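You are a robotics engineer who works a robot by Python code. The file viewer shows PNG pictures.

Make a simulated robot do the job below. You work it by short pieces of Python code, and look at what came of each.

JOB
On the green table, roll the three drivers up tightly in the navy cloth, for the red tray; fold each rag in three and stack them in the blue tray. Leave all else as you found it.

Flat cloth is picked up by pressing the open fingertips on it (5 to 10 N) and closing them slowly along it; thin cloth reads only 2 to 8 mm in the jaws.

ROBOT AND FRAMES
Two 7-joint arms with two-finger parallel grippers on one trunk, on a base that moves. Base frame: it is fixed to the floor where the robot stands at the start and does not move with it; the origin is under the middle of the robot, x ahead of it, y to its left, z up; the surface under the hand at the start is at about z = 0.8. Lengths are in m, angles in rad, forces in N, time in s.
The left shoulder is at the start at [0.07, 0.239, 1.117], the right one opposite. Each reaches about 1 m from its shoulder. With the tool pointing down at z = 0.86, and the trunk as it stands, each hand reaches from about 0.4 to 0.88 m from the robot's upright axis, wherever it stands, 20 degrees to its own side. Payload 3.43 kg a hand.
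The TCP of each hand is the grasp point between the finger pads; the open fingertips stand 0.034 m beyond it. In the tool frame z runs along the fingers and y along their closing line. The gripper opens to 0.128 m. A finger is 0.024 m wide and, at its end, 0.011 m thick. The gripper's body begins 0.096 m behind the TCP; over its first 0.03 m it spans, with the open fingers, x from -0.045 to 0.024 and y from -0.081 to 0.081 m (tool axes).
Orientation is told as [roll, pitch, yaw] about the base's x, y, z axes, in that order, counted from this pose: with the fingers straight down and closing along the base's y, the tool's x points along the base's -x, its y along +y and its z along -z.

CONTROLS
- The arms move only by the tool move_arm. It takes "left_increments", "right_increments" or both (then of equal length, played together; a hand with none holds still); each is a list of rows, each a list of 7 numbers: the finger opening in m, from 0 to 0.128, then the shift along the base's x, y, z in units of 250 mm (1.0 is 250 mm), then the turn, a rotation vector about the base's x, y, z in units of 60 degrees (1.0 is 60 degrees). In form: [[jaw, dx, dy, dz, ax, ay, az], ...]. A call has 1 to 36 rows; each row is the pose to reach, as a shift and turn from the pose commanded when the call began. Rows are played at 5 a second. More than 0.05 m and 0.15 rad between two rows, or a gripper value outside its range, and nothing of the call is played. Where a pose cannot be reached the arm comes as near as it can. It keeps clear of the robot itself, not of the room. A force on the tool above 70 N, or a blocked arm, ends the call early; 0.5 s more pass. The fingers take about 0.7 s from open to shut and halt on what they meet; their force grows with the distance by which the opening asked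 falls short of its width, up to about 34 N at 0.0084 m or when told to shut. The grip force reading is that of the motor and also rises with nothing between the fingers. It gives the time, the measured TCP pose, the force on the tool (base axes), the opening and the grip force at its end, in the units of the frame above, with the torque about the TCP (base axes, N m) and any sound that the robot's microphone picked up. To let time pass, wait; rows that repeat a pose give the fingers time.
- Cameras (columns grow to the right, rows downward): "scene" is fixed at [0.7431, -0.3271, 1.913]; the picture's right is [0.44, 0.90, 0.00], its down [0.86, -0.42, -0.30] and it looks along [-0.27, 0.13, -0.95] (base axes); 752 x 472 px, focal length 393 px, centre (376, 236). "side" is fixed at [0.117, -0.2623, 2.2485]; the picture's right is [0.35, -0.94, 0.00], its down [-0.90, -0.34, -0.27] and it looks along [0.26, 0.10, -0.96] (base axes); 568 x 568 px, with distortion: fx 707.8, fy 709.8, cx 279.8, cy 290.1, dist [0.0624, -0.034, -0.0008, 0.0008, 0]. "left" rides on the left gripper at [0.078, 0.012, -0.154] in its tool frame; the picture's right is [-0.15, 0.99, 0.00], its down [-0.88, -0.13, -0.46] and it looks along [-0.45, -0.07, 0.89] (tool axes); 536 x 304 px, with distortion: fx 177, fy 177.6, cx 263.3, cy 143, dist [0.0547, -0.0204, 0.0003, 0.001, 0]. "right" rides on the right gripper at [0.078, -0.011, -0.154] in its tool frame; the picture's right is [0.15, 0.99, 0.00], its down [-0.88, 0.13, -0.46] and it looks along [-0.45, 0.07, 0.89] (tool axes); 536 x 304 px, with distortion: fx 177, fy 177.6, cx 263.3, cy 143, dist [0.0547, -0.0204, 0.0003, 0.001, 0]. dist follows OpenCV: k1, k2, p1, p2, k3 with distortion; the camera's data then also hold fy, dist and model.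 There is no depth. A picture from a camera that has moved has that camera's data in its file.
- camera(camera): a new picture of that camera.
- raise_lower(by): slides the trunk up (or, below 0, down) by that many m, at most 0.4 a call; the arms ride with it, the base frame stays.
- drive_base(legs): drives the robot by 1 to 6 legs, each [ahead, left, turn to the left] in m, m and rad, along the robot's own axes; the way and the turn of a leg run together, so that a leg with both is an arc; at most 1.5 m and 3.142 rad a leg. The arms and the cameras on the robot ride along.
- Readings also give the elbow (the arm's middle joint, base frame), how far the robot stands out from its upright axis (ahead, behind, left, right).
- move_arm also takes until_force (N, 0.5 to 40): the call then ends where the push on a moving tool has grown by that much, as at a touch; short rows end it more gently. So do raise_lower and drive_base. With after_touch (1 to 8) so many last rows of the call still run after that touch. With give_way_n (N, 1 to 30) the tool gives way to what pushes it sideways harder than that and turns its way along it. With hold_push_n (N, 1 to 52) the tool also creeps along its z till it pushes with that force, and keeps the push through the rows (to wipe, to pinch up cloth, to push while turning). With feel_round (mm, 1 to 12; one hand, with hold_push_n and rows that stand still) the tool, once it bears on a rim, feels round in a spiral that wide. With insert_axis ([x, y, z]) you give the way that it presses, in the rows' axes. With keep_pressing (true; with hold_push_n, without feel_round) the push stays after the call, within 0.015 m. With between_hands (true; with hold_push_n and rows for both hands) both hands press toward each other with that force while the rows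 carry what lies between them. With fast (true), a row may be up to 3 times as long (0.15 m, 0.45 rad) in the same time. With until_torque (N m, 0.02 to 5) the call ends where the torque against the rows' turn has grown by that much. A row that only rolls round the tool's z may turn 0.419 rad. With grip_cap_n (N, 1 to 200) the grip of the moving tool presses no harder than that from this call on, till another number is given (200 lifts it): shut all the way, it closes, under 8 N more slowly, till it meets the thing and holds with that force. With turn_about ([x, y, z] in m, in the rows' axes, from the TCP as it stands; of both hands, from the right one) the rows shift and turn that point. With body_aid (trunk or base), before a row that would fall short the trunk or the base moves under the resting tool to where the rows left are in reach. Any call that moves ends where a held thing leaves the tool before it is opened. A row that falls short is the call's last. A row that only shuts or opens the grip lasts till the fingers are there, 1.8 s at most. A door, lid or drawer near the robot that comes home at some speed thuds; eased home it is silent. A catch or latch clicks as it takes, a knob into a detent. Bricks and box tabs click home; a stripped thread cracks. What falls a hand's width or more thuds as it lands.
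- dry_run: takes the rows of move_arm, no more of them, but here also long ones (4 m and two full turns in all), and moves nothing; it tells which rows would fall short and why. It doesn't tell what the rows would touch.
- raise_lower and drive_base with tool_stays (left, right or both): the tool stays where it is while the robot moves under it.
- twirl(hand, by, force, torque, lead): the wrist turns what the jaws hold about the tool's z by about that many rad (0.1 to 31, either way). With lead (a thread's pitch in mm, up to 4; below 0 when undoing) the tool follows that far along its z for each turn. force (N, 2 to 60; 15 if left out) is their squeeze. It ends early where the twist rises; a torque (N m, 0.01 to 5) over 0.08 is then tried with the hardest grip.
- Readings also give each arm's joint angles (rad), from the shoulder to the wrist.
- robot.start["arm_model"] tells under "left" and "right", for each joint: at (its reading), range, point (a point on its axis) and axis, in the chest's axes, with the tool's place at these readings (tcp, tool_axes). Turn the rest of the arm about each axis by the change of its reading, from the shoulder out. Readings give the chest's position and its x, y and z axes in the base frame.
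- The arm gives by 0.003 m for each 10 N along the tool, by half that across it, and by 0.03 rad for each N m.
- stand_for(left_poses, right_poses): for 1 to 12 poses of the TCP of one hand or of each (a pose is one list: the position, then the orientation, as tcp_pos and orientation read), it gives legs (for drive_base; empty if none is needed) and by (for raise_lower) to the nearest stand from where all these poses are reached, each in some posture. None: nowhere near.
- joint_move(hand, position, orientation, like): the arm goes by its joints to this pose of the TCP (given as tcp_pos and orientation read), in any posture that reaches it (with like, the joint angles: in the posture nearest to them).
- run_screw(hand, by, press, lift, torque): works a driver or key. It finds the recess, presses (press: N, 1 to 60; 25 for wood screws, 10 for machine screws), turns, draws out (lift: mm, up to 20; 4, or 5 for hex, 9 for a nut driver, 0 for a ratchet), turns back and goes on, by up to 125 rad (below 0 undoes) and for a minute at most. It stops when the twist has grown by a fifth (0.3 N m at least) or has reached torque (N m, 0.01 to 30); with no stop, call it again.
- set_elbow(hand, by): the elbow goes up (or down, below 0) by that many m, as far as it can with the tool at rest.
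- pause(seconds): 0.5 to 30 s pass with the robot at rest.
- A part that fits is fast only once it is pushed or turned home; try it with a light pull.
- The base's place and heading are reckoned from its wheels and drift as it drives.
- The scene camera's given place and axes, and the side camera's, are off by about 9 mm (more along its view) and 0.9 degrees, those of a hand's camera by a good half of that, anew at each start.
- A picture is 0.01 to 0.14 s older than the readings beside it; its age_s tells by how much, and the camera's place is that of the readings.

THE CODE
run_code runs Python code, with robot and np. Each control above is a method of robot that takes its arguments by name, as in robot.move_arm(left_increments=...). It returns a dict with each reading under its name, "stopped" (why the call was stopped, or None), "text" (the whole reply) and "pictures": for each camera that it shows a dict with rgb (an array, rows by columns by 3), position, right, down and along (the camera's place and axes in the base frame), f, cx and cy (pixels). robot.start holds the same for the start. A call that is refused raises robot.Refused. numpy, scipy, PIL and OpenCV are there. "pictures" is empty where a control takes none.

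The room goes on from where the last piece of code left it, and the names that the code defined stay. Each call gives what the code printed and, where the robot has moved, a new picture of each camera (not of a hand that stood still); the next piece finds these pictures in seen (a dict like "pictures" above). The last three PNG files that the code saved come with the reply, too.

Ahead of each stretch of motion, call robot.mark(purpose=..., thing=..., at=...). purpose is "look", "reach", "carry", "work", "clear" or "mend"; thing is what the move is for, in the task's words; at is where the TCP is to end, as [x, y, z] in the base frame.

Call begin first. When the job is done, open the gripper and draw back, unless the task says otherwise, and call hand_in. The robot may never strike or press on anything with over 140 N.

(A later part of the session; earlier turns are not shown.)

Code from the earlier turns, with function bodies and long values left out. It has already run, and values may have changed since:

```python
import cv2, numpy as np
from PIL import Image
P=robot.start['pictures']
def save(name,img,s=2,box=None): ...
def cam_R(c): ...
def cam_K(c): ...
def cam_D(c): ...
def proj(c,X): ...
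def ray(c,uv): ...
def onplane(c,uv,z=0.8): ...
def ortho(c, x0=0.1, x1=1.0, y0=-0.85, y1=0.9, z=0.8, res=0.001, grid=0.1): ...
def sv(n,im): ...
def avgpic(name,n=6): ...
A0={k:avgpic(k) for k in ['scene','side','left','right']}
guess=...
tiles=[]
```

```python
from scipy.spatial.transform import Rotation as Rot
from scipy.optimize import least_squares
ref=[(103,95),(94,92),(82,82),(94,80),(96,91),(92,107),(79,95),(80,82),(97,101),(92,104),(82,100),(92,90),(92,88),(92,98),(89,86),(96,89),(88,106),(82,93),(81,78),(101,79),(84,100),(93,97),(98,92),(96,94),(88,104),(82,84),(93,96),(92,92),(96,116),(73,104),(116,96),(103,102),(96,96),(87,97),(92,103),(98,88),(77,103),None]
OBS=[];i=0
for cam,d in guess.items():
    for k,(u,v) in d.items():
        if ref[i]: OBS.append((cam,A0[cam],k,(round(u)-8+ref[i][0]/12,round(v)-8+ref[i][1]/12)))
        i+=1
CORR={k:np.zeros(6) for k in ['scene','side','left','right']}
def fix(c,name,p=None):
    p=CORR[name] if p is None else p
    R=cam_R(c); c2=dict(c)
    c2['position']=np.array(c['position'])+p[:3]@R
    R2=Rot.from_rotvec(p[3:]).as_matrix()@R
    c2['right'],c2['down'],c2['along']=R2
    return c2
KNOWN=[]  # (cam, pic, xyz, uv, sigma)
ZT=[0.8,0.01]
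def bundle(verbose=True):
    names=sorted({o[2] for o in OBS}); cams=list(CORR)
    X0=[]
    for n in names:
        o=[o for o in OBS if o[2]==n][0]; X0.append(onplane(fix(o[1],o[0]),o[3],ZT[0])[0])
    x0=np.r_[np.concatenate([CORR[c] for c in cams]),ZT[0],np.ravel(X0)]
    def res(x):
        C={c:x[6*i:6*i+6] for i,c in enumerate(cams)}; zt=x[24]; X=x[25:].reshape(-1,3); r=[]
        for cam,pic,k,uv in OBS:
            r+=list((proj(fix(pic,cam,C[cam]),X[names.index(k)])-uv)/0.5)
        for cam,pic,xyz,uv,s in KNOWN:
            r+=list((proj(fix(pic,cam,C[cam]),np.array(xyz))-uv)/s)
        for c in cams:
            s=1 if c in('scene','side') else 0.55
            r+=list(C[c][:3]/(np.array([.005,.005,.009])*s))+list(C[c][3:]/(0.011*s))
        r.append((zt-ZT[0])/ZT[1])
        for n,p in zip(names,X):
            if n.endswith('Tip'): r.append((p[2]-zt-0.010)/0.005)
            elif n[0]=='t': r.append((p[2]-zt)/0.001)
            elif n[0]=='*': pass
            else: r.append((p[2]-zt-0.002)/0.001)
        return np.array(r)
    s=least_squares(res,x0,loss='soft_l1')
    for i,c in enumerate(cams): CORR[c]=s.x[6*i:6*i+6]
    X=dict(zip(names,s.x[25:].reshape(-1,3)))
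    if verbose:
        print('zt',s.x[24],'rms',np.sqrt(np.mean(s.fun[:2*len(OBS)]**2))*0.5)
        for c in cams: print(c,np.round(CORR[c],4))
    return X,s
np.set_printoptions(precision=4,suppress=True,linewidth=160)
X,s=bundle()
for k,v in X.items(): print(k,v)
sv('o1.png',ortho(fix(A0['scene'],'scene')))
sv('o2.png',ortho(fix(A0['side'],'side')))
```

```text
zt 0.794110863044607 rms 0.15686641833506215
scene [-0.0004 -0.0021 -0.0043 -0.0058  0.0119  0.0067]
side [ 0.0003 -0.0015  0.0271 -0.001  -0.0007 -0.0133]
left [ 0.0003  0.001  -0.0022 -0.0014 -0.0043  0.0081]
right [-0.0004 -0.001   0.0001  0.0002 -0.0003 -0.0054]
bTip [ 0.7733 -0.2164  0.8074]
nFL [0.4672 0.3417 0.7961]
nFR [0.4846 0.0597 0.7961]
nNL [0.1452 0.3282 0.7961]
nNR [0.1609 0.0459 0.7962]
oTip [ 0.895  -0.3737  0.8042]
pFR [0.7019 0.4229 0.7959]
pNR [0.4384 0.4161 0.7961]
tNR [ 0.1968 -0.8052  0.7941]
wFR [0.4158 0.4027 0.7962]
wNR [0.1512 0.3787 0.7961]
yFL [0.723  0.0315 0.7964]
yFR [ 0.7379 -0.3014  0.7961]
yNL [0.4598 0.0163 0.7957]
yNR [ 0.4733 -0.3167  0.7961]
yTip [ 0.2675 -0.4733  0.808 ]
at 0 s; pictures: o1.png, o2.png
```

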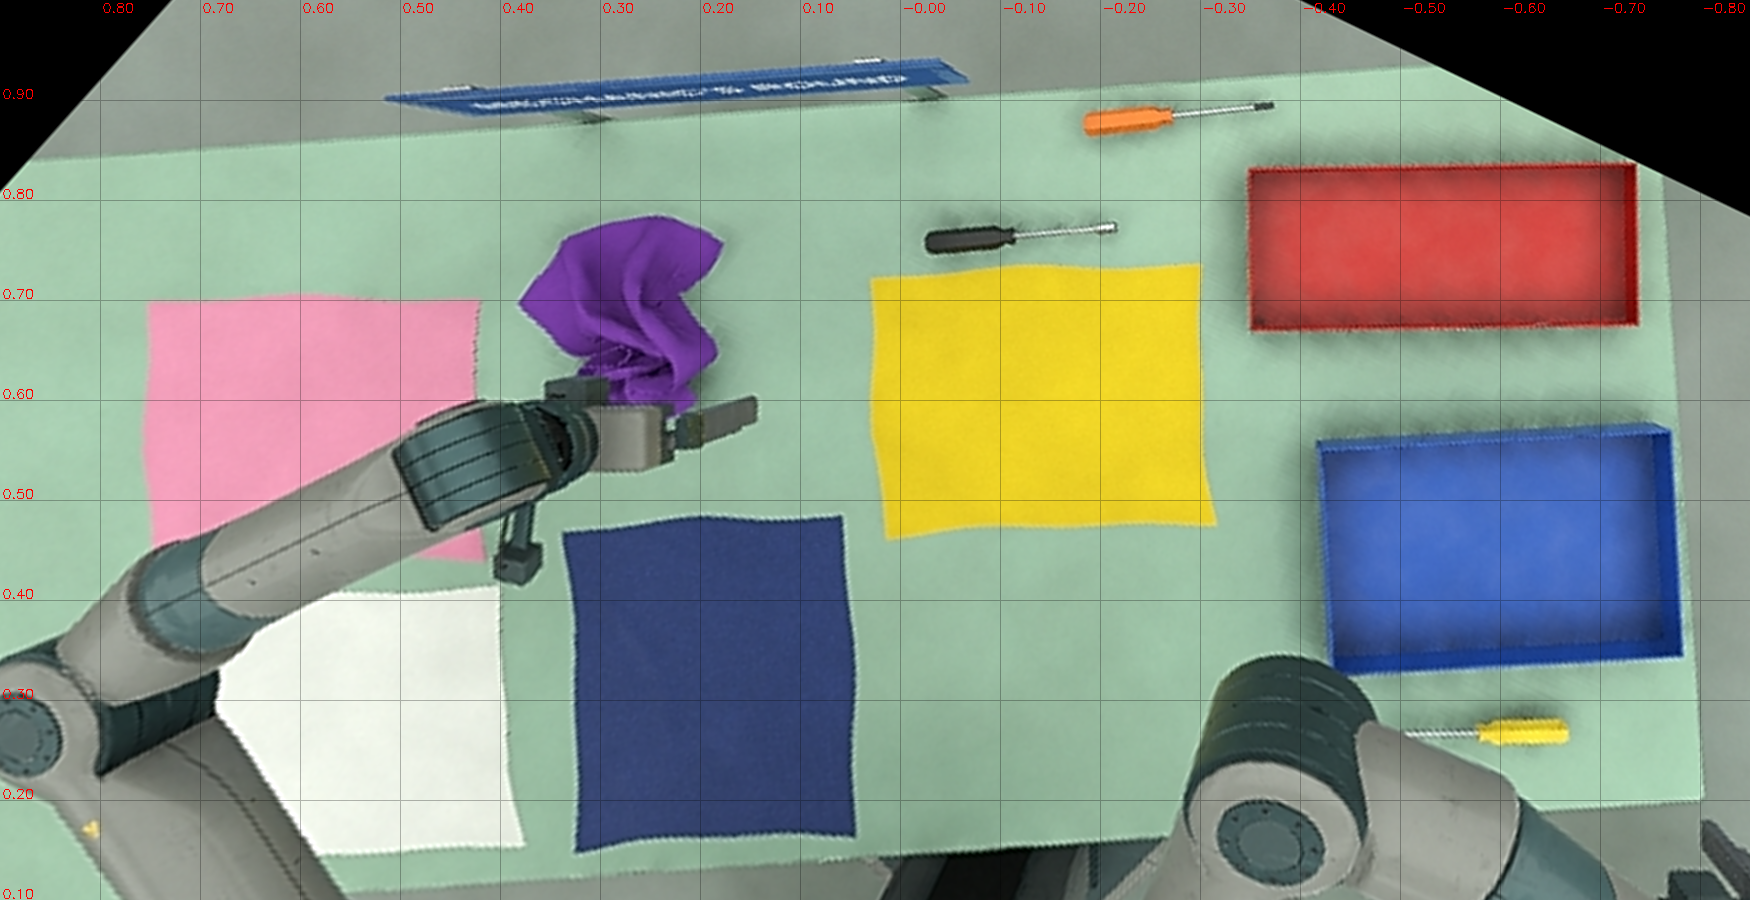

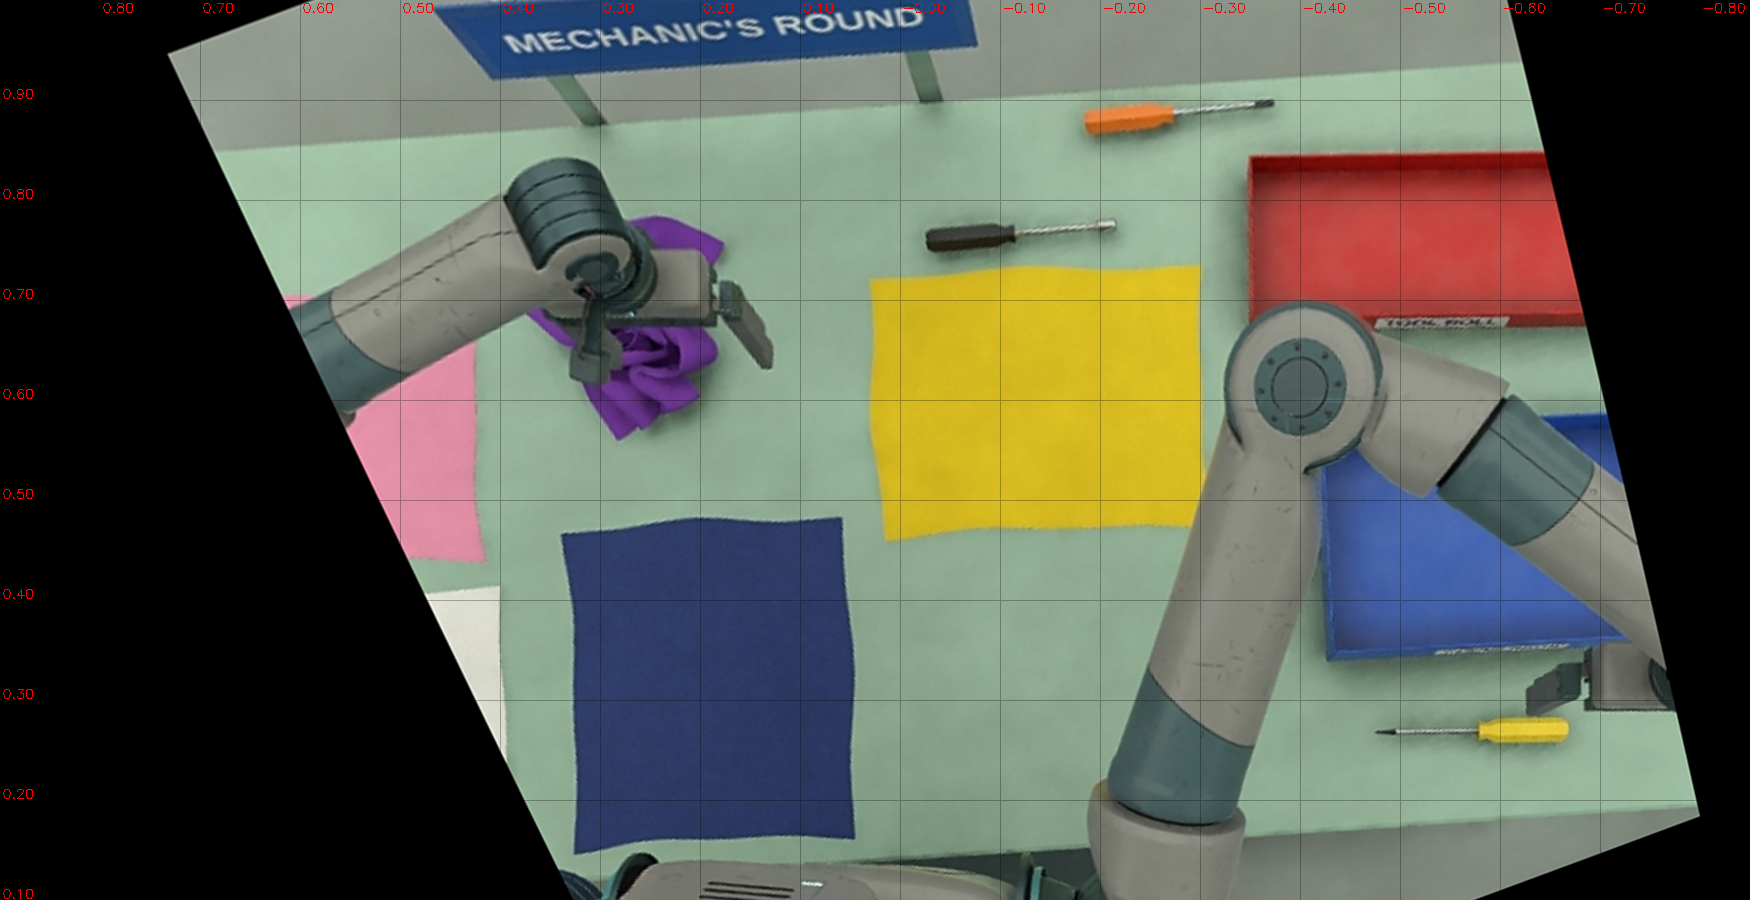

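```python
import time
R0=np.diag([-1.,1,-1])
ST={'r':robot.start}
def Rof(o): return Rot.from_euler('xyz',o).as_matrix()@R0
def oof(R): return Rot.from_matrix(R@R0).as_euler('xyz')
def rv(v): return Rot.from_rotvec(v).as_matrix()
def Rz(a): return rv([0,0,a])
def ori(yaw,lean=0,az=0):
    """tool yawed by yaw(deg); then leaned so that the fingers point toward azimuth az(deg) by lean(deg)"""
    a=np.radians(az); ax=np.array([np.sin(a),-np.cos(a),0])
    return rv(ax*np.radians(lean))@Rz(np.radians(yaw))@R0
def cur(h):
    r=ST['r']; return np.array(r[h+'_tcp_pos'],float),Rof(r[h+'_orientation']),JAW[h]
JAW={'left':0.128,'right':0.128}
TIP=0.034
def tcp_from_tip(p,R): return np.array(p,float)-R[:,2]*TIP
def tip(h):
    p,R,_=cur(h); return p+R[:,2]*TIP
def show(r,keys=None):
    print('stopped:',r.get('stopped'),'clock',r.get('clock'))
    for h in ['left','right']:
        if h+'_tcp_pos' in r:
            R=Rof(r[h+'_orientation'])
            print(h,'tip',np.array(r[h+'_tcp_pos'])+R[:,2]*TIP,'ori',np.round(np.degrees(r[h+'_orientation']),1),'F',r[h+'_ft_force'],'w',r[h+'_width'],'gf',r[h+'_gripper_force'],'q',r[h+'_joint angles'],'elb',r[h+'_elbow'])
    t=r['text'].split('\n'); print(' | '.join(l for l in t if not(l.startswith('left_') or l.startswith('right_') or l.startswith('chest axes') or l.startswith('clock'))))
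def upd(r,pr=True):
    ST['r']={**ST['r'],**r}
    if pr: show(r)
    return r
def torows(h,poses):
    p0,Rc,_=cur(h); rows=[]
    for p,R,j in poses:
        rows.append([float(np.clip(j,0,0.128))]+list((np.array(p)-p0)/0.25)+list(Rot.from_matrix(R@Rc.T).as_rotvec()/np.radians(60)))
    return [[float(x) for x in r] for r in rows]
AM=robot.start['arm_model']
def fk(h,q,full=False):
    m=AM[h]; R=np.eye(3); t=np.zeros(3); pts=[]
    for i in range(7):
        a=np.array(m['axis'][i]);a=a/np.linalg.norm(a); p=np.array(m['point'][i]); pts.append(R@p+t)
        Ri=rv(a*(q[i]-m['at'][i])); t=R@(p-Ri@p)+t; R=R@Ri
    out=(R@np.array(m['tcp'])+t,R@np.array(m['tool_axes']).T)
    return out+(np.array(pts),) if full else out
def ik(h,p,R,base=(0,0,0),zc=1.1166,q0=None):
    B=Rz(base[2]); pc=B.T@(np.array(p)-np.array([base[0],base[1],zc]))-np.array([0.0066,0,0]); Rc=B.T@R
    rg=np.array(AM[h]['range']); q0=np.array(AM['left']['at'])*(np.array([1,1,1,1,1,1,1]) if h=='left' else np.array([1,1,-1,1,1,-1,1])) if q0 is None else np.array(q0)
    def f(q):
        a,b=fk(h,q); return np.r_[(a-pc)*10,Rot.from_matrix(b@Rc.T).as_rotvec()*2,(q-q0)*0.003]
    s=least_squares(f,np.clip(q0,rg[:,0]+.04,rg[:,1]-.04),bounds=(rg[:,0]+.03,rg[:,1]-.03))
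    return s.x,np.linalg.norm(s.fun[:3])/10,np.linalg.norm(s.fun[3:6])/2
for h in ['left','right']:
    print(h,fk(h,robot.start[h+'_joint angles'])[0],np.linalg.norm(np.diff(fk(h,[1.6,.5,0,0.035,0,0,0],True)[2][[1,5]],axis=0)))
for lean in [0,10,15,20,30]:
    R=ori(95,lean,5); p=tcp_from_tip([0.88,-0.225,0.802],R)
    print('orange',lean,robot.dry_run(right_increments=torows('right',[(p+[0,0,.05],R,.05),(p,R,.05)]))['text'])
for y,lean in [(-.06,0),(-.06,10),(-.13,0),(-.13,10),(-.13,20)]:
    R=ori(-86.5,lean,-86.5); p=tcp_from_tip([0.765,y,0.802],R)
    print('black',y,lean,robot.dry_run(left_increments=torows('left',[(p+[0,0,.05],R,.05),(p,R,.05)]))['text'])
```

```text
left [ 0.5991  0.1797 -0.1672] 0.7661010739113155
right [ 0.2663 -0.6415 -0.0648] 0.765987746169502
orange 0 right hand would fall short: row 1, 2 (row 1: the arm is stretched; short by 0.051 m and 0.105 rad; no clear posture reaches the last pose from here; it does with the base 0.1 m ahead and 0.0 to the left; it does with the tool turned by [0.052, -0.524, 0.0] rad about the base axes; with body_aid the robot looks for a place from which the rows are in reach)
orange 10 every row is in reach
orange 15 every row is in reach
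orange 20 every row is in reach
orange 30 every row is in reach
black -0.06 0 every row is in reach
black -0.06 10 every row is in reach
black -0.13 0 left hand would fall short: row 1, 2 (row 1: the arm is stretched; short by 0.023 m and 0.087 rad; no clear posture reaches the last pose from here; it does with the base 0.1 m ahead and 0.0 to the left; it does with the tool turned by [0.035, -0.524, 0.0] rad about the base axes; with body_aid the robot looks for a place from which the rows are in reach)
black -0.13 10 every row is in reach
black -0.13 20 every row is in reach
at 0 s; pictures: scene, side
```

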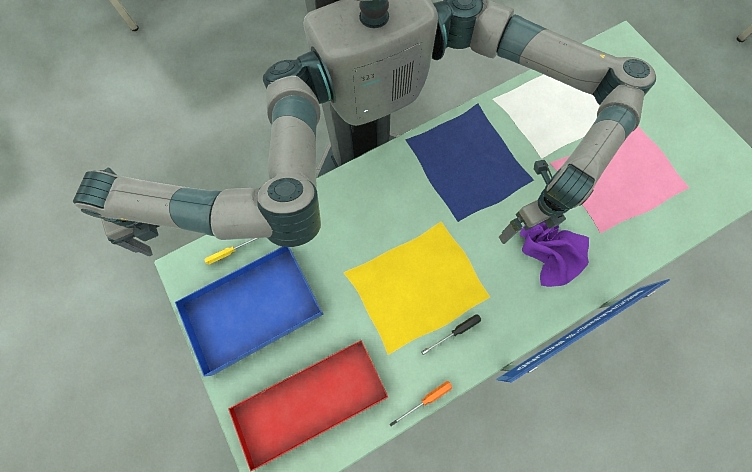

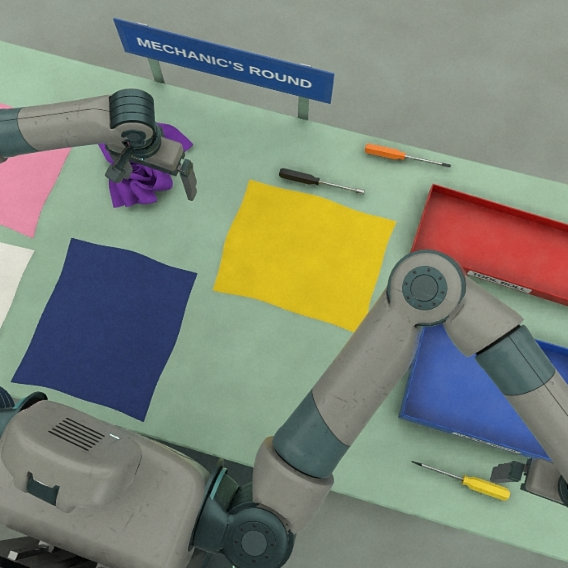

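```python
from scipy.interpolate import PchipInterpolator
def mkpath(h,wps,knots=None,start=None):
    p0,Rc,j0=start if start is not None else cur(h)
    T=[p0+Rc[:,2]*TIP];V=[np.zeros(3)];J=[j0];Rl=Rc
    for w in wps:
        t,R,j=w
        t=T[-1] if t is None else np.array(t,float); R=Rl if R is None else R; j=J[-1] if j is None else j
        T.append(t);V.append(Rot.from_matrix(R@Rc.T).as_rotvec());J.append(j);Rl=R
    T=np.array(T);V=np.array(V)
    if knots is None:
        d=np.maximum(np.maximum(np.linalg.norm(np.diff(T,axis=0),axis=1),np.linalg.norm(np.diff(V,axis=0),axis=1)*0.15),0.005)
        knots=np.r_[0,np.cumsum(d)]
    knots=np.array(knots,float)/knots[-1]
    f=PchipInterpolator(knots,np.c_[T,V,J])
    def g(s):
        y=f(s); R=rv(y[3:6])@Rc; return tcp_from_tip(y[:3],R),R,float(y[6])
    return g
def sample(gs,v=0.2,w=0.6,jv=0.15,ramp=0.5,nmin=2):
    S=np.linspace(0,1,201); dt=np.zeros(200)
    for g in gs.values():
        Q=[g(s) for s in S]
        for i in range(200):
            dt[i]=max(dt[i],np.linalg.norm(Q[i+1][0]-Q[i][0])/v,Rot.from_matrix(Q[i+1][1]@Q[i][1].T).magnitude()/w,abs(Q[i+1][2]-Q[i][2])/jv,1e-6)
    L=np.r_[0,np.cumsum(dt)]; T=L[-1]; ramp=min(ramp,T); n=max(nmin,int(np.ceil((T+ramp)/0.2)))
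    tt=np.linspace(0,1,1001); a=max(ramp/(T+ramp),1e-3); vel=np.minimum(1,np.minimum(tt,1-tt)/a); u=np.r_[0,np.cumsum((vel[1:]+vel[:-1]))]; u/=u[-1]
    ss=np.interp(np.interp(np.arange(1,n+1)/n,tt,u)*T,L,S)
    return {h:[g(s) for s in ss] for h,g in gs.items()}
def play(PS,dry=False,pr=True,hold=0,**kw):
    PS={h:list(p)+[p[-1]]*hold for h,p in PS.items()}
    n=len(next(iter(PS.values())))
    if dry:
        idx=np.unique(np.round(np.linspace(0,n-1,min(n,36))).astype(int))
        t=robot.dry_run(**{h+'_increments':torows(h,[p[i] for i in idx]) for h,p in PS.items()})['text']; print('dry',n,t); return 'every row is in reach' in t
    k=int(np.ceil(n/36)); m=int(np.ceil(n/k))
    for i in range(0,n,m):
        r=robot.move_arm(**{h+'_increments':torows(h,p[i:i+m]) for h,p in PS.items()},**kw)
        upd(r,False)
        for h,p in PS.items(): JAW[h]=p[i:i+m][-1][2]
        if r['stopped']: break
    if pr: show(r)
    return r
def go(left=None,right=None,v=0.2,w=0.6,jv=0.15,knots=None,ramp=0.5,dry=False,check=True,hold=0,**kw):
    gs={h:mkpath(h,x,knots) for h,x in (('left',left),('right',right)) if x}
    PS=sample(gs,v,w,jv,ramp)
    if dry: return play(PS,dry=True)
    if check and not play(PS,dry=True): raise Exception('not in reach')
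    return play(PS,hold=hold,**kw)
def mark(purpose,thing,h=None,t=None,R=None):
    robot.mark(purpose=purpose,thing=thing,at=[float(x) for x in (tcp_from_tip(t,R) if R is not None else t)])
def pic(name,n=1):
    return fix(avgpic(name,n),name)
ZTAB=0.796
Ro=ori(95,20,5); Rb=ori(-86.5,15,-86.5)
tO=np.array([0.878,-0.222,ZTAB+0.005]); tB=np.array([0.767,-0.128,ZTAB+0.004])
hO=tO-Ro[:,2]*0.075; hB=tB-Rb[:,2]*0.075+[0,0.02,0]
L=[(hB,Rb,0.04)]; Rr=[([0.62,-0.42,0.99],ori(55,10,5),0.09),(hO,Ro,0.055)]
mark('reach','black and orange drivers',t=hO,R=Ro)
r=go(left=L,right=Rr,v=0.22,w=0.65)
```

```text
dry 20 every row is in reach
stopped: None clock 6.5
left tip [ 0.7652 -0.0879  0.8731] ori [ -0.1 -15.  -86.4] F [-0.8, -0.2, -0.9] w 0.0409 gf 0.2 q [1.538, -0.019, -1.389, 0.789, 1.587, -1.473, -0.712] elb [0.498, 0.199, 1.108]
right tip [ 0.8519 -0.224   0.8728] ori [-20.   0.  95.] F [-0.7, -0.1, 0.1] w 0.056 gf 0.0 q [1.934, -0.37, 2.363, 1.124, 1.183, 0.899, 0.871] elb [0.459, -0.106, 1.24]
left joints allow a turn about the tool's z of: [2.269, -3.665] | right joints allow a turn about the tool's z of: [0.873, -3.84] | trunk travel left (down, up): [-0.597, 0.343] | robot x, y, heading: [-0.0021, -0.0023, 0.002] | stands out: [0.89, 0.3, 0.3, 0.33] | chest position: [0.006, -0.0002, 1.1163]
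at 7 s; pictures: scene, right, left, side
```

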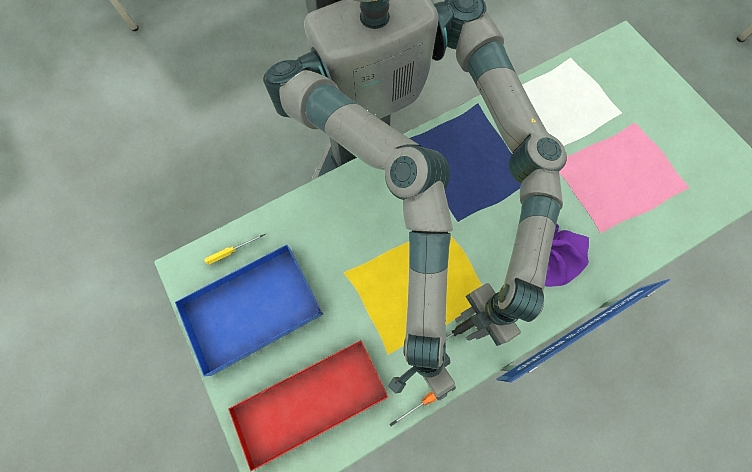

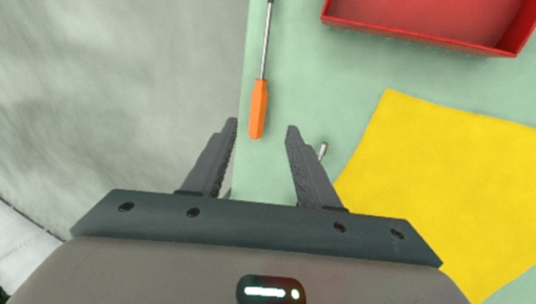

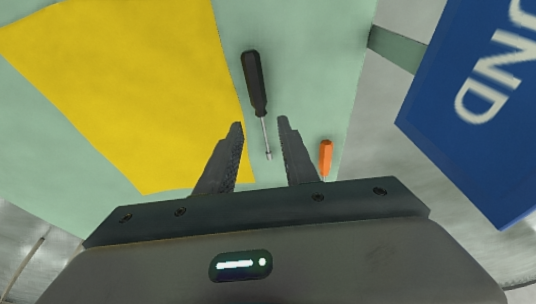

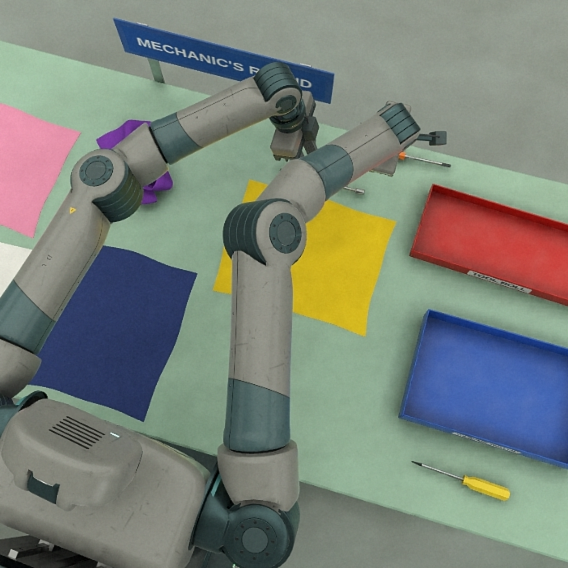

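```python
A1={k:avgpic(k,4) for k in ['scene','side','left','right']}
def gridcrop(img,box,s=6,step=10):
    M=np.array([[1/s,0,box[0]],[0,1/s,box[1]]])
    t=cv2.warpAffine(img,M,((box[2]-box[0])*s,(box[3]-box[1])*s),flags=cv2.INTER_CUBIC|cv2.WARP_INVERSE_MAP)
    return t
def fingers(h,c,im,box,s):
    p,R,_=cur(h); w=ST['r'][h+'_width']
    for sg in (1,-1):
        for xx in (-.012,.012):
            for yy in (0,0.011):
                uv=proj(c,p+R@np.array([xx,sg*(w/2+yy),TIP])); cv2.circle(im,(int((uv[0]-box[0])*s),int((uv[1]-box[1])*s)),3,(255,0,0),-1)
ims=[]
for h in ['left','right']:
    box=(200,30,340,190); im=gridcrop(A1[h]['rgb'],box,6); fingers(h,fix(A1[h],h),im,box,6); ims.append(im)
sv('a.png',np.hstack(ims))
sv('b.png',np.hstack([ortho(fix(A1[h],h),0.68,0.94,-0.42,0.05,z=ZTAB+0.012,res=0.0005,grid=0.02) for h in ['left','right']]))
sv('c.png',np.hstack([ortho(fix(A0[h],h),0.68,0.94,-0.42,0.05,z=ZTAB+0.012,res=0.0005,grid=0.02) for h in ['scene','side']]))
```

```text
at 7 s; pictures: a.png, b.png, c.png
```

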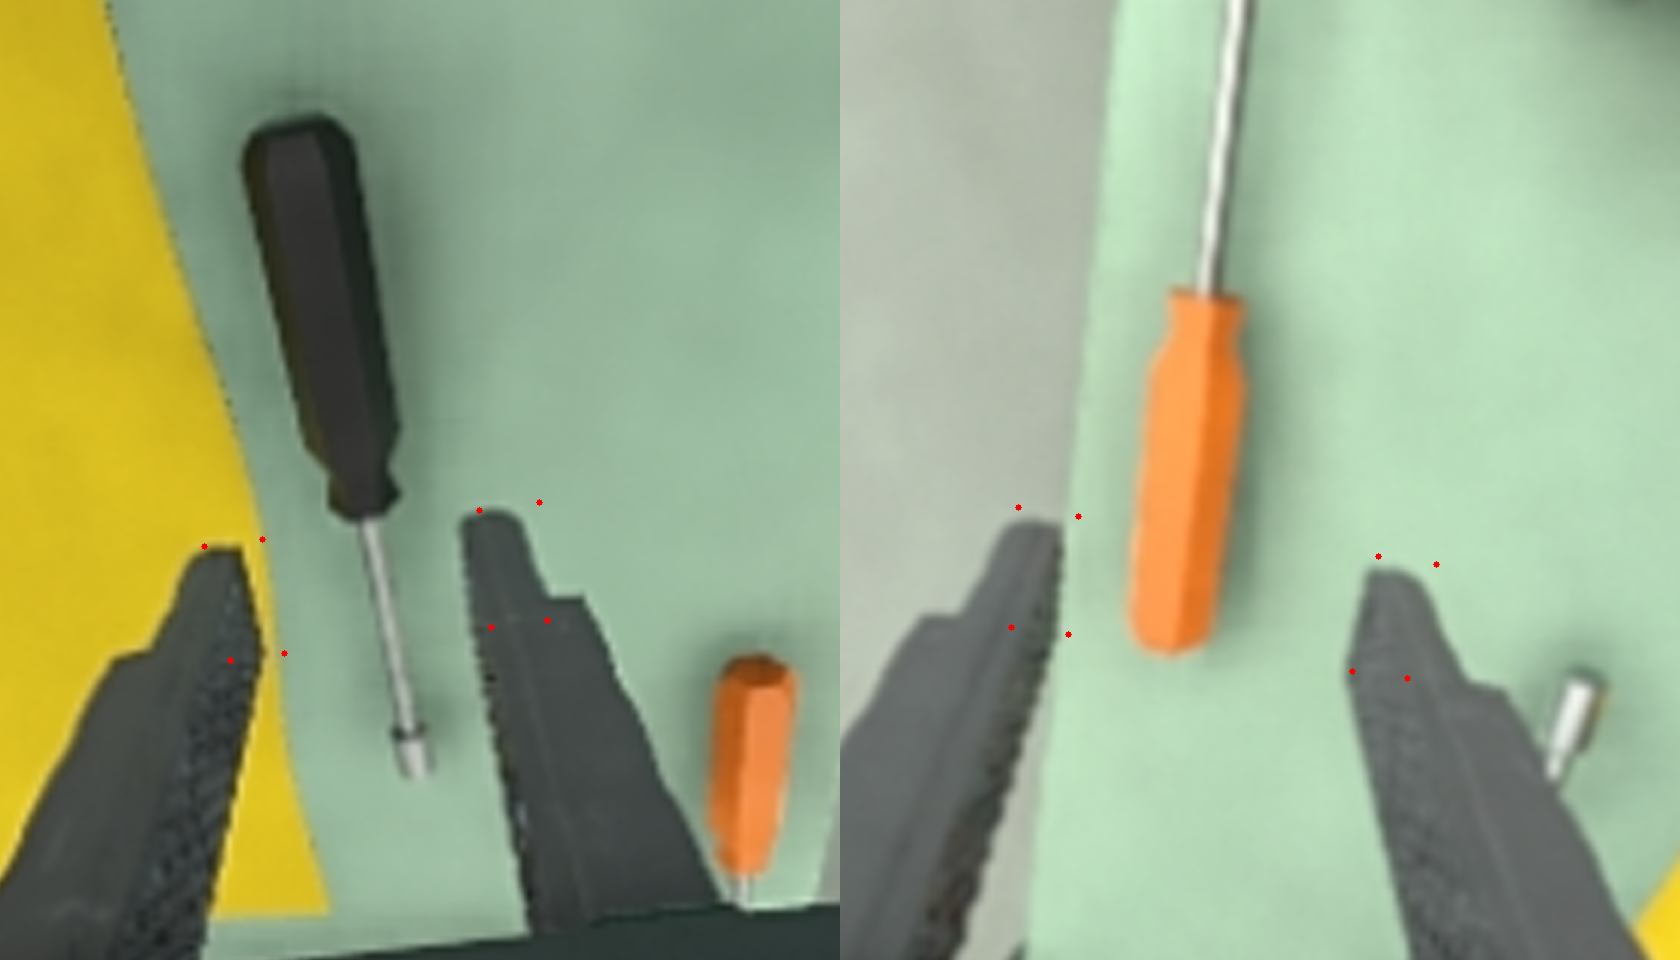

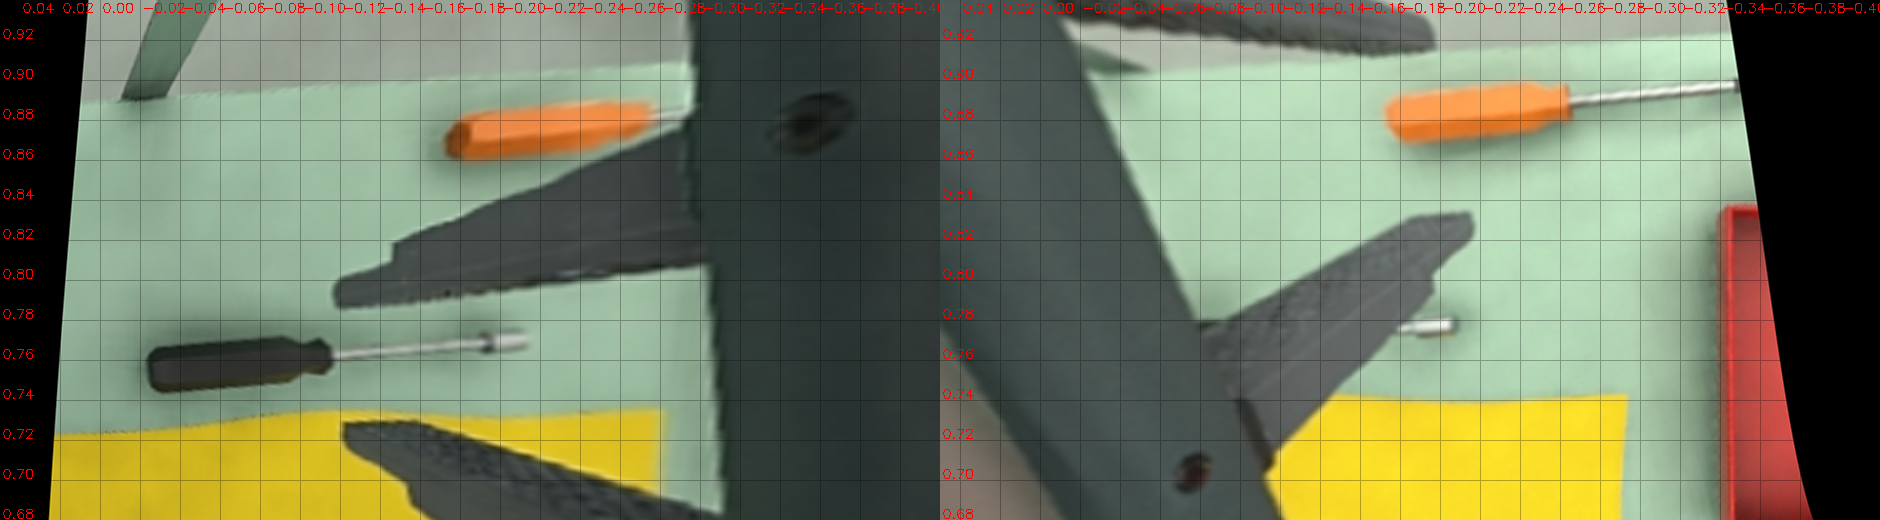

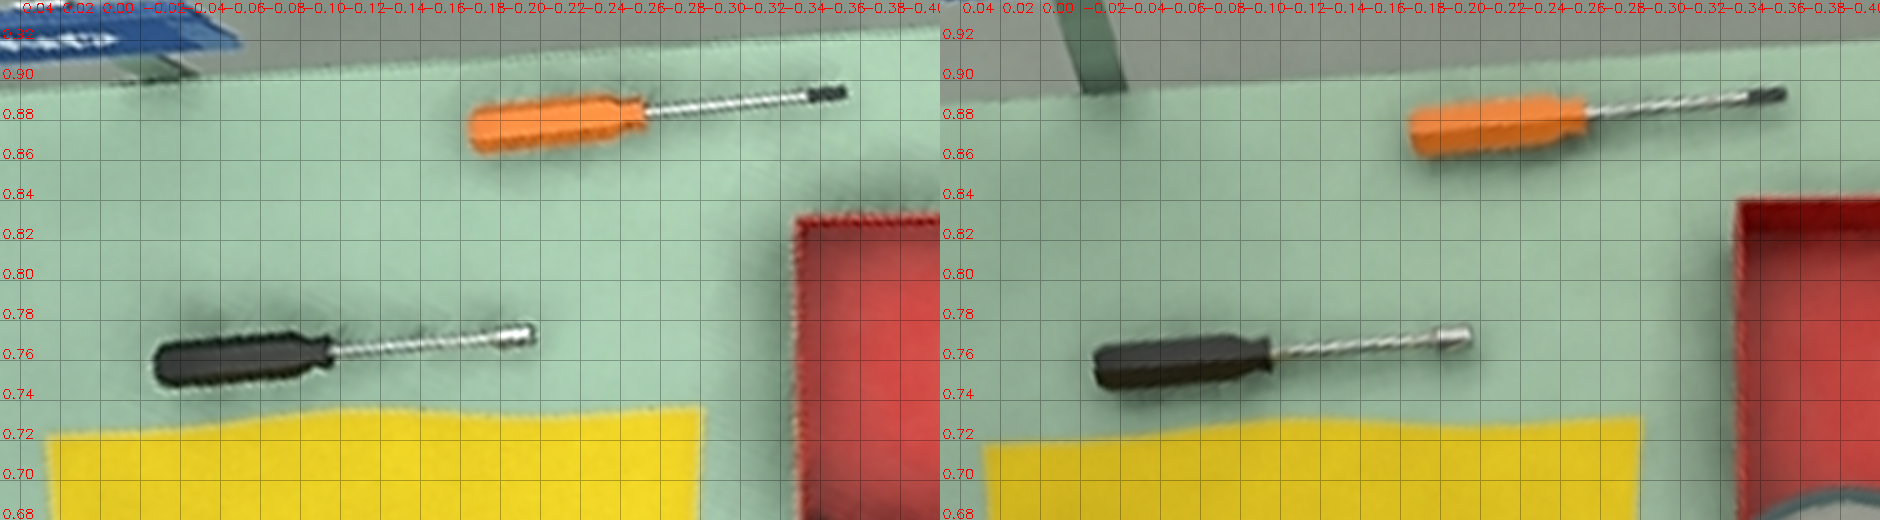

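```python
def tiles_show(items,name='t.png',S=12,h=8,per=8):
    tiles=[]
    for lab,img,(u,v) in items:
        M=np.array([[1/S,0,u-h],[0,1/S,v-h]])
        t=cv2.warpAffine(img,M,(2*h*S,2*h*S),flags=cv2.INTER_CUBIC|cv2.WARP_INVERSE_MAP)
        cv2.drawMarker(t,(h*S,h*S),(255,0,0),cv2.MARKER_CROSS,10,1)
        cv2.putText(t,lab,(2,12),0,0.45,(255,0,0),1); tiles.append(t)
    while len(tiles)%per: tiles.append(np.zeros_like(tiles[0]))
    sv(name,np.vstack([np.hstack(tiles[i:i+per]) for i in range(0,len(tiles),per)]))
for h,uv in (('left',(258.5,118.3)),('right',(262.5,120.3))):
    p,R,_=cur(h); KNOWN.append((h,A1[h],p+R@np.array([0.011,0,TIP]),np.array(uv),np.array([0.3,0.8])))
X['bnTip']=np.array([0.7645,-0.116,0.807]); X['onTip']=np.array([0.884,-0.273,0.807])
X['*redFL']=np.array([0.829,-0.348,0.845]); X['*redNL']=np.array([0.672,-0.35,0.845])
cand=[('left',A1,'yFR'),('left',A1,'yNR'),('left',A1,'yNL'),('left',A1,'bTip'),('left',A1,'bnTip'),('right',A1,'yFR'),('right',A1,'bTip'),('right',A1,'onTip'),('right',A1,'*redFL'),('right',A1,'*redNL'),
 ('scene',A0,'bnTip'),('scene',A0,'onTip'),('side',A0,'bnTip'),('side',A0,'onTip'),('scene',A1,'yTip'),('side',A1,'yNR'),('side',A1,'pFR'),('scene',A0,'*redFL'),('scene',A0,'*redNL'),('side',A1,'*redFL'),('side',A1,'*redNL')]
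items=[(c+' '+k,A[c]['rgb'],proj(fix(A[c],c),X[k])) for c,A,k in cand]
tiles_show(items)
print([(i[0],i[2]) for i in items])
```

```text
[('left yFR', array([256.8039, 182.9979])), ('left yNR', array([143.9455, 195.6627])), ('left yNL', array([-12.4989,  34.1359])), ('left bTip', array([271.1025, 160.2204])), ('left bnTip', array([262.6062, 116.0252])), ('right yFR', array([391.9784,  80.585 ])), ('right bTip', array([330.3575, 138.0164])), ('right onTip', array([266.0995,  73.5681])), ('right *redFL', array([328.2251,   3.886 ])), ('right *redNL', array([538.6017,  46.1569])), ('scene bnTip', array([452.6229, 333.3498])), ('scene onTip', array([422.3001, 402.7032])), ('side bnTip', array([318.9262, 181.0222])), ('side onTip', array([404.6436, 155.5456])), ('scene yTip', array([265.8123, 232.6362])), ('side yNR', array([365.2413, 336.7095])), ('side pFR', array([ 80.4742, 131.7765])), ('scene *redFL', array([387.4411, 396.991 ])), ('scene *redNL', array([360.407, 339.696])), ('side *redFL', array([434.1545, 180.6214])), ('side *redNL', array([413.2132, 247.5688]))]
at 7 s; pictures: t.png
```

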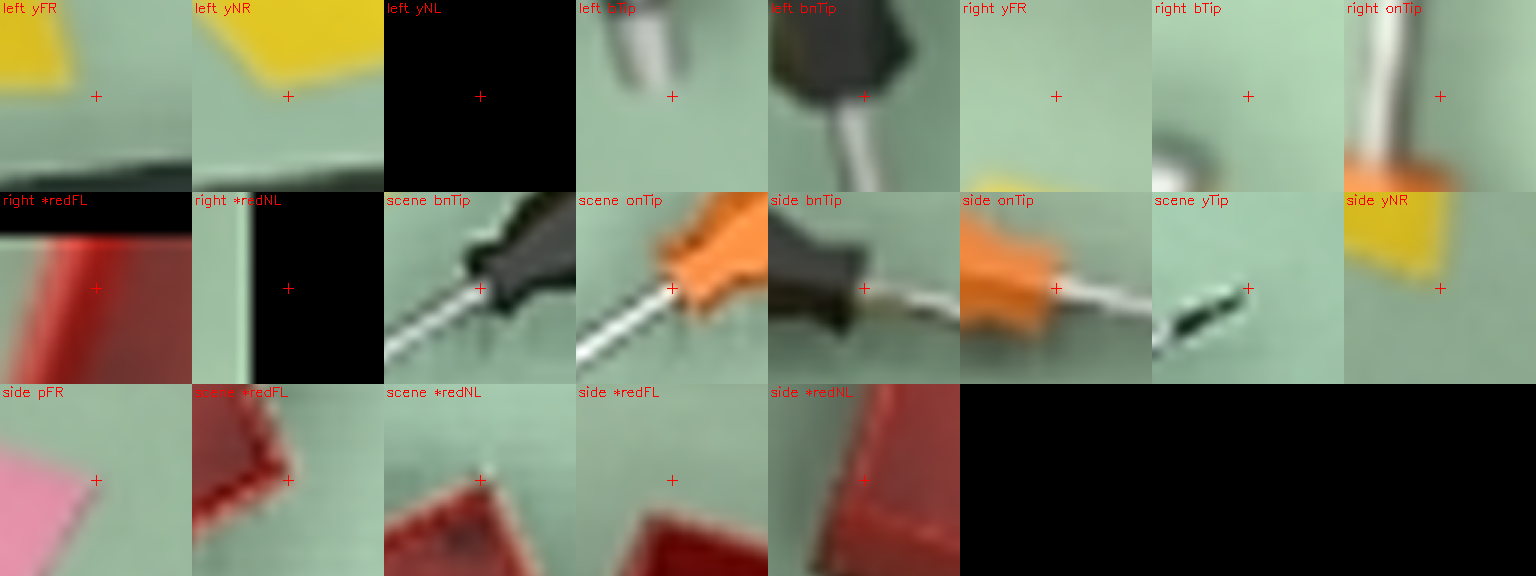

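```python
ref=[(75,92),(80,92),None,(80,88),(84,102),(22,172),(22,150),(42,160),None,None,(99,96),(98,96),(91,96),(96,94),(94,100),(96,94),(96,96),(101,90),(105,90),(71,126),(55,112)]
for (c,A,k),it,rf in zip(cand,items,ref):
    if rf: OBS.append((c,A[c],k,tuple(it[2]+(np.array(rf)-96)/12)))
X,s=bundle()
for k,v in X.items(): print(k,v)
print([(o[0],o[2],np.round(s.fun[2*i:2*i+2]*.5,1)) for i,o in enumerate(OBS) if np.abs(s.fun[2*i:2*i+2]).max()>1.2]); print(s.fun[2*len(OBS):2*len(OBS)+4])
items=[(c+' '+k,A[c]['rgb'],proj(fix(A[c],c),X[k])) for c,A,k in cand]
tiles_show(items)
sv('b.png',np.hstack([ortho(fix(A1[h],h),0.68,0.94,-0.42,0.05,z=s.x[24]+0.012,res=0.0005,grid=0.02) for h in ['left','right']]))
```

```text
zt 0.8009773078283574 rms 0.23190522533065877
scene [ 0.0032 -0.0034 -0.011  -0.0078  0.0118  0.0081]
side [-0.0005 -0.0031  0.0187 -0.002   0.0013 -0.012 ]
left [ 0.0034  0.0014 -0.0094  0.0032 -0.0072  0.0095]
right [ 0.0022 -0.003  -0.0053  0.0103 -0.0007 -0.0044]
*redFL [ 0.8301 -0.3423  0.8375]
*redNL [ 0.6719 -0.3419  0.8403]
bTip [ 0.7745 -0.2116  0.8142]
bnTip [ 0.7655 -0.1117  0.8153]
nFL [0.4665 0.3466 0.8029]
nFR [0.4841 0.0638 0.803 ]
nNL [0.1438 0.3325 0.803 ]
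nNR [0.1601 0.0496 0.8031]
oTip [ 0.8954 -0.3692  0.8116]
onTip [ 0.8842 -0.268   0.8145]
pFR [0.7013 0.4282 0.8027]
pNR [0.4375 0.4211 0.803 ]
tNR [ 0.1967 -0.8017  0.8008]
wFR [0.4149 0.4076 0.803 ]
wNR [0.1498 0.3835 0.803 ]
yFL [0.7228 0.0358 0.8034]
yFR [ 0.7381 -0.2968  0.8032]
yNL [0.4595 0.0204 0.8025]
yNR [ 0.4742 -0.3131  0.8027]
yTip [ 0.2675 -0.4706  0.8126]
[('left', 'bTip', array([0.7, 0.2])), ('left', 'bnTip', array([-0.9, -0.3])), ('scene', '*redNL', array([ 0.6, -0.1]))]
[ 0.6492 -0.3442  0.0922  0.6864]
at 7 s; pictures: t.png, b.png
```

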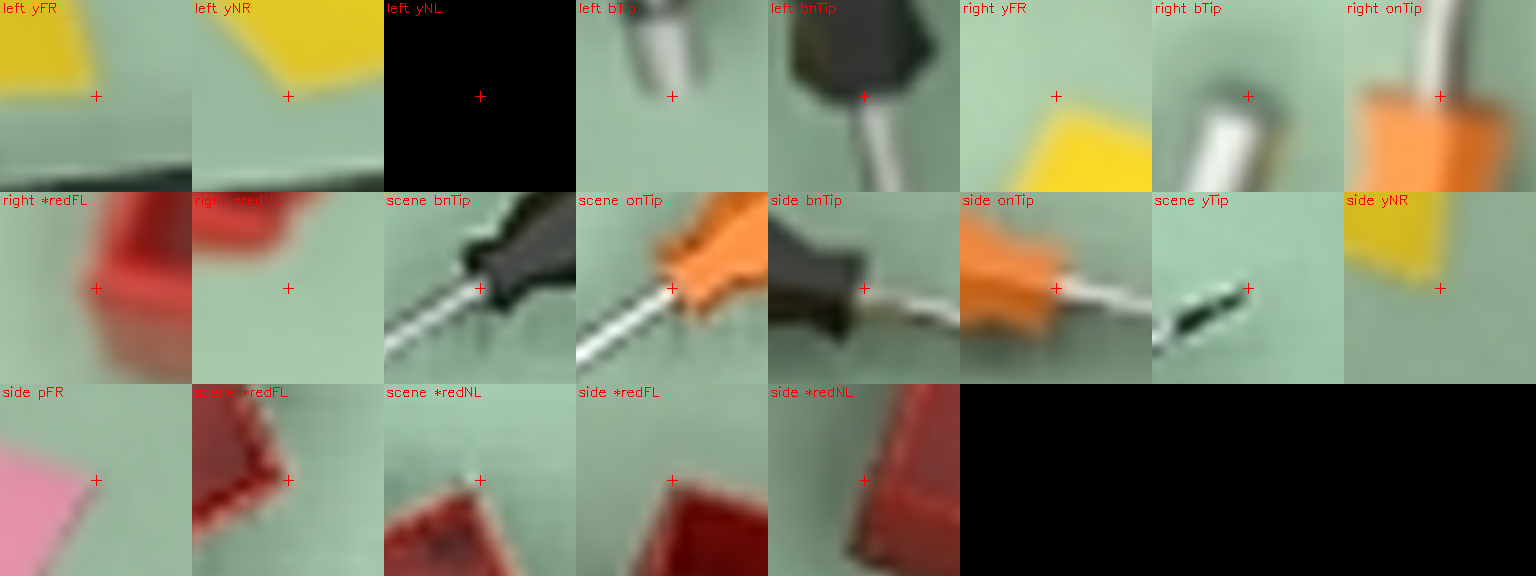

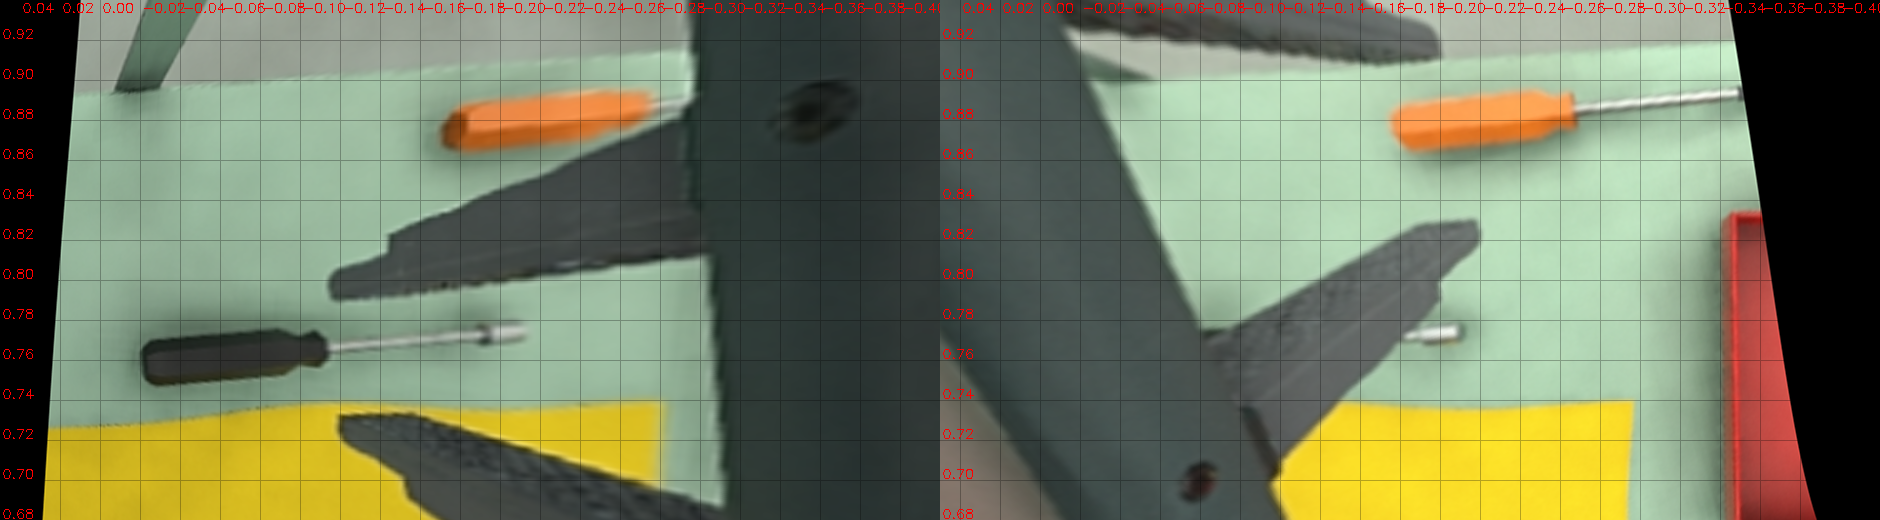

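```python
ZTAB=0.801
Ro=ori(95.5,11,5.5); Rb=ori(-85.5,13,-85.5)
tO=np.array([0.8812,-0.228,ZTAB+0.012]); tB=np.array([0.7672,-0.132,ZTAB+0.012])
mark('reach','black and orange drivers',t=tB,R=Rb)
r=go(left=[(tB+[0,0.004,0.025],Rb,0.03),(tB,Rb,0.026)],right=[(tO+[-0.005,0,0.025],Ro,0.048),(tO,Ro,0.044)],v=0.08,w=0.3,pr=False)
def touch(hands,depth=0.02,f=4,step=0.002,**kw):
    n=int(round(depth/step)); PS={}
    for h in hands:
        p,R,j=cur(h); PS[h]=[(p+[0,0,-step*(i+1)],R,j) for i in range(n)]
    return play(PS,until_force=f,**kw)
show(r)
r=touch(['left'],0.016,3.5)
print(r['text'])
```

```text
dry 8 every row is in reach
stopped: None clock 9.5
left tip [ 0.7668 -0.1314  0.8135] ori [ -0.2 -13.2 -85.8] F [-0.2, 0.1, -0.2] w 0.0258 gf 0.1 q [1.475, -0.183, -1.405, 0.552, 1.527, -1.421, -0.784] elb [0.484, 0.13, 1.083]
right tip [ 0.8804 -0.2273  0.8127] ori [-11.    0.1  95.5] F [-0.2, -0.3, 0.1] w 0.0451 gf 0.0 q [1.677, -0.206, 2.238, 0.559, 1.025, 1.154, 1.21] elb [0.494, -0.177, 1.142]
left joints allow a turn about the tool's z of: [2.094, -3.665] | right joints allow a turn about the tool's z of: [1.745, -4.189] | trunk travel left (down, up): [-0.597, 0.343] | robot x, y, heading: [-0.0021, -0.0023, 0.002] | stands out: [0.92, 0.3, 0.31, 0.33] | chest position: [0.0062, -0.0005, 1.1163]
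stopped: stopped in row 8 (left hand): the force on the tool changed by as much as was asked; the commanded pose now lies on the row's line, as far along as the tool got clock 11.7
left tip [ 0.7673 -0.132   0.8028] ori [ -0.2 -13.1 -85.8] F [-0.9, 0.0, -0.1] w 0.0258 gf 0.0 q [1.461, -0.194, -1.403, 0.527, 1.517, -1.41, -0.799] elb [0.482, 0.125, 1.077]
right tip [ 0.8804 -0.2278  0.8127] ori [-11.    0.1  95.5] F [-0.2, -0.1, 0.2] w 0.0451 gf 0.1 q [1.676, -0.204, 2.238, 0.557, 1.025, 1.154, 1.21] elb [0.494, -0.178, 1.141]
left joints allow a turn about the tool's z of: [2.094, -3.84] | trunk travel left (down, up): [-0.597, 0.343] | robot x, y, heading: [-0.0021, -0.0023, 0.002] | stands out: [0.92, 0.3, 0.31, 0.33] | chest position: [0.006, -0.0006, 1.1162] | stopped in row 8 (left hand): the force on the tool changed by as much as was asked; the commanded pose now lies on the row's line, as far along as the tool got
clock: 11.7
left_tcp_pos: [0.7668, -0.1243, 0.8359]
left_orientation: [-0.003, -0.229, -1.497]
left_ft_force: [-0.9, 0.0, -0.1]
left_ft_torque: [0.03, -0.14, 0.04]
left_width: 0.0258
left_gripper_force: 0.0
left_joint angles: [1.461, -0.194, -1.403, 0.527, 1.517, -1.41, -0.799]
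left_elbow: [0.482, 0.125, 1.077]
right_tcp_pos: [0.8739, -0.2284, 0.8461]
right_orientation: [-0.192, 0.002, 1.667]
right_ft_force: [-0.2, -0.1, 0.2]
right_ft_torque: [0.04, -0.01, -0.01]
right_width: 0.0451
right_gripper_force: 0.1
right_joint angles: [1.676, -0.204, 2.238, 0.557, 1.025, 1.154, 1.21]
right_elbow: [0.494, -0.178, 1.141]
left joints allow a turn about the tool's z of: [2.094, -3.84]
trunk travel left (down, up): [-0.597, 0.343]
robot x, y, heading: [-0.0021, -0.0023, 0.002]
stands out: [0.92, 0.3, 0.31, 0.33]
chest position: [0.006, -0.0006, 1.1162]
chest axes: [[1.0, 0.0, -0.0054], [0.0, 1.0, 0.0006], [0.0054, -0.0006, 1.0]]
stopped in row 8 (left hand): the force on the tool changed by as much as was asked; the commanded pose now lies on the row's line, as far along as the tool got
at 12 s; pictures: scene, right, left, side
```

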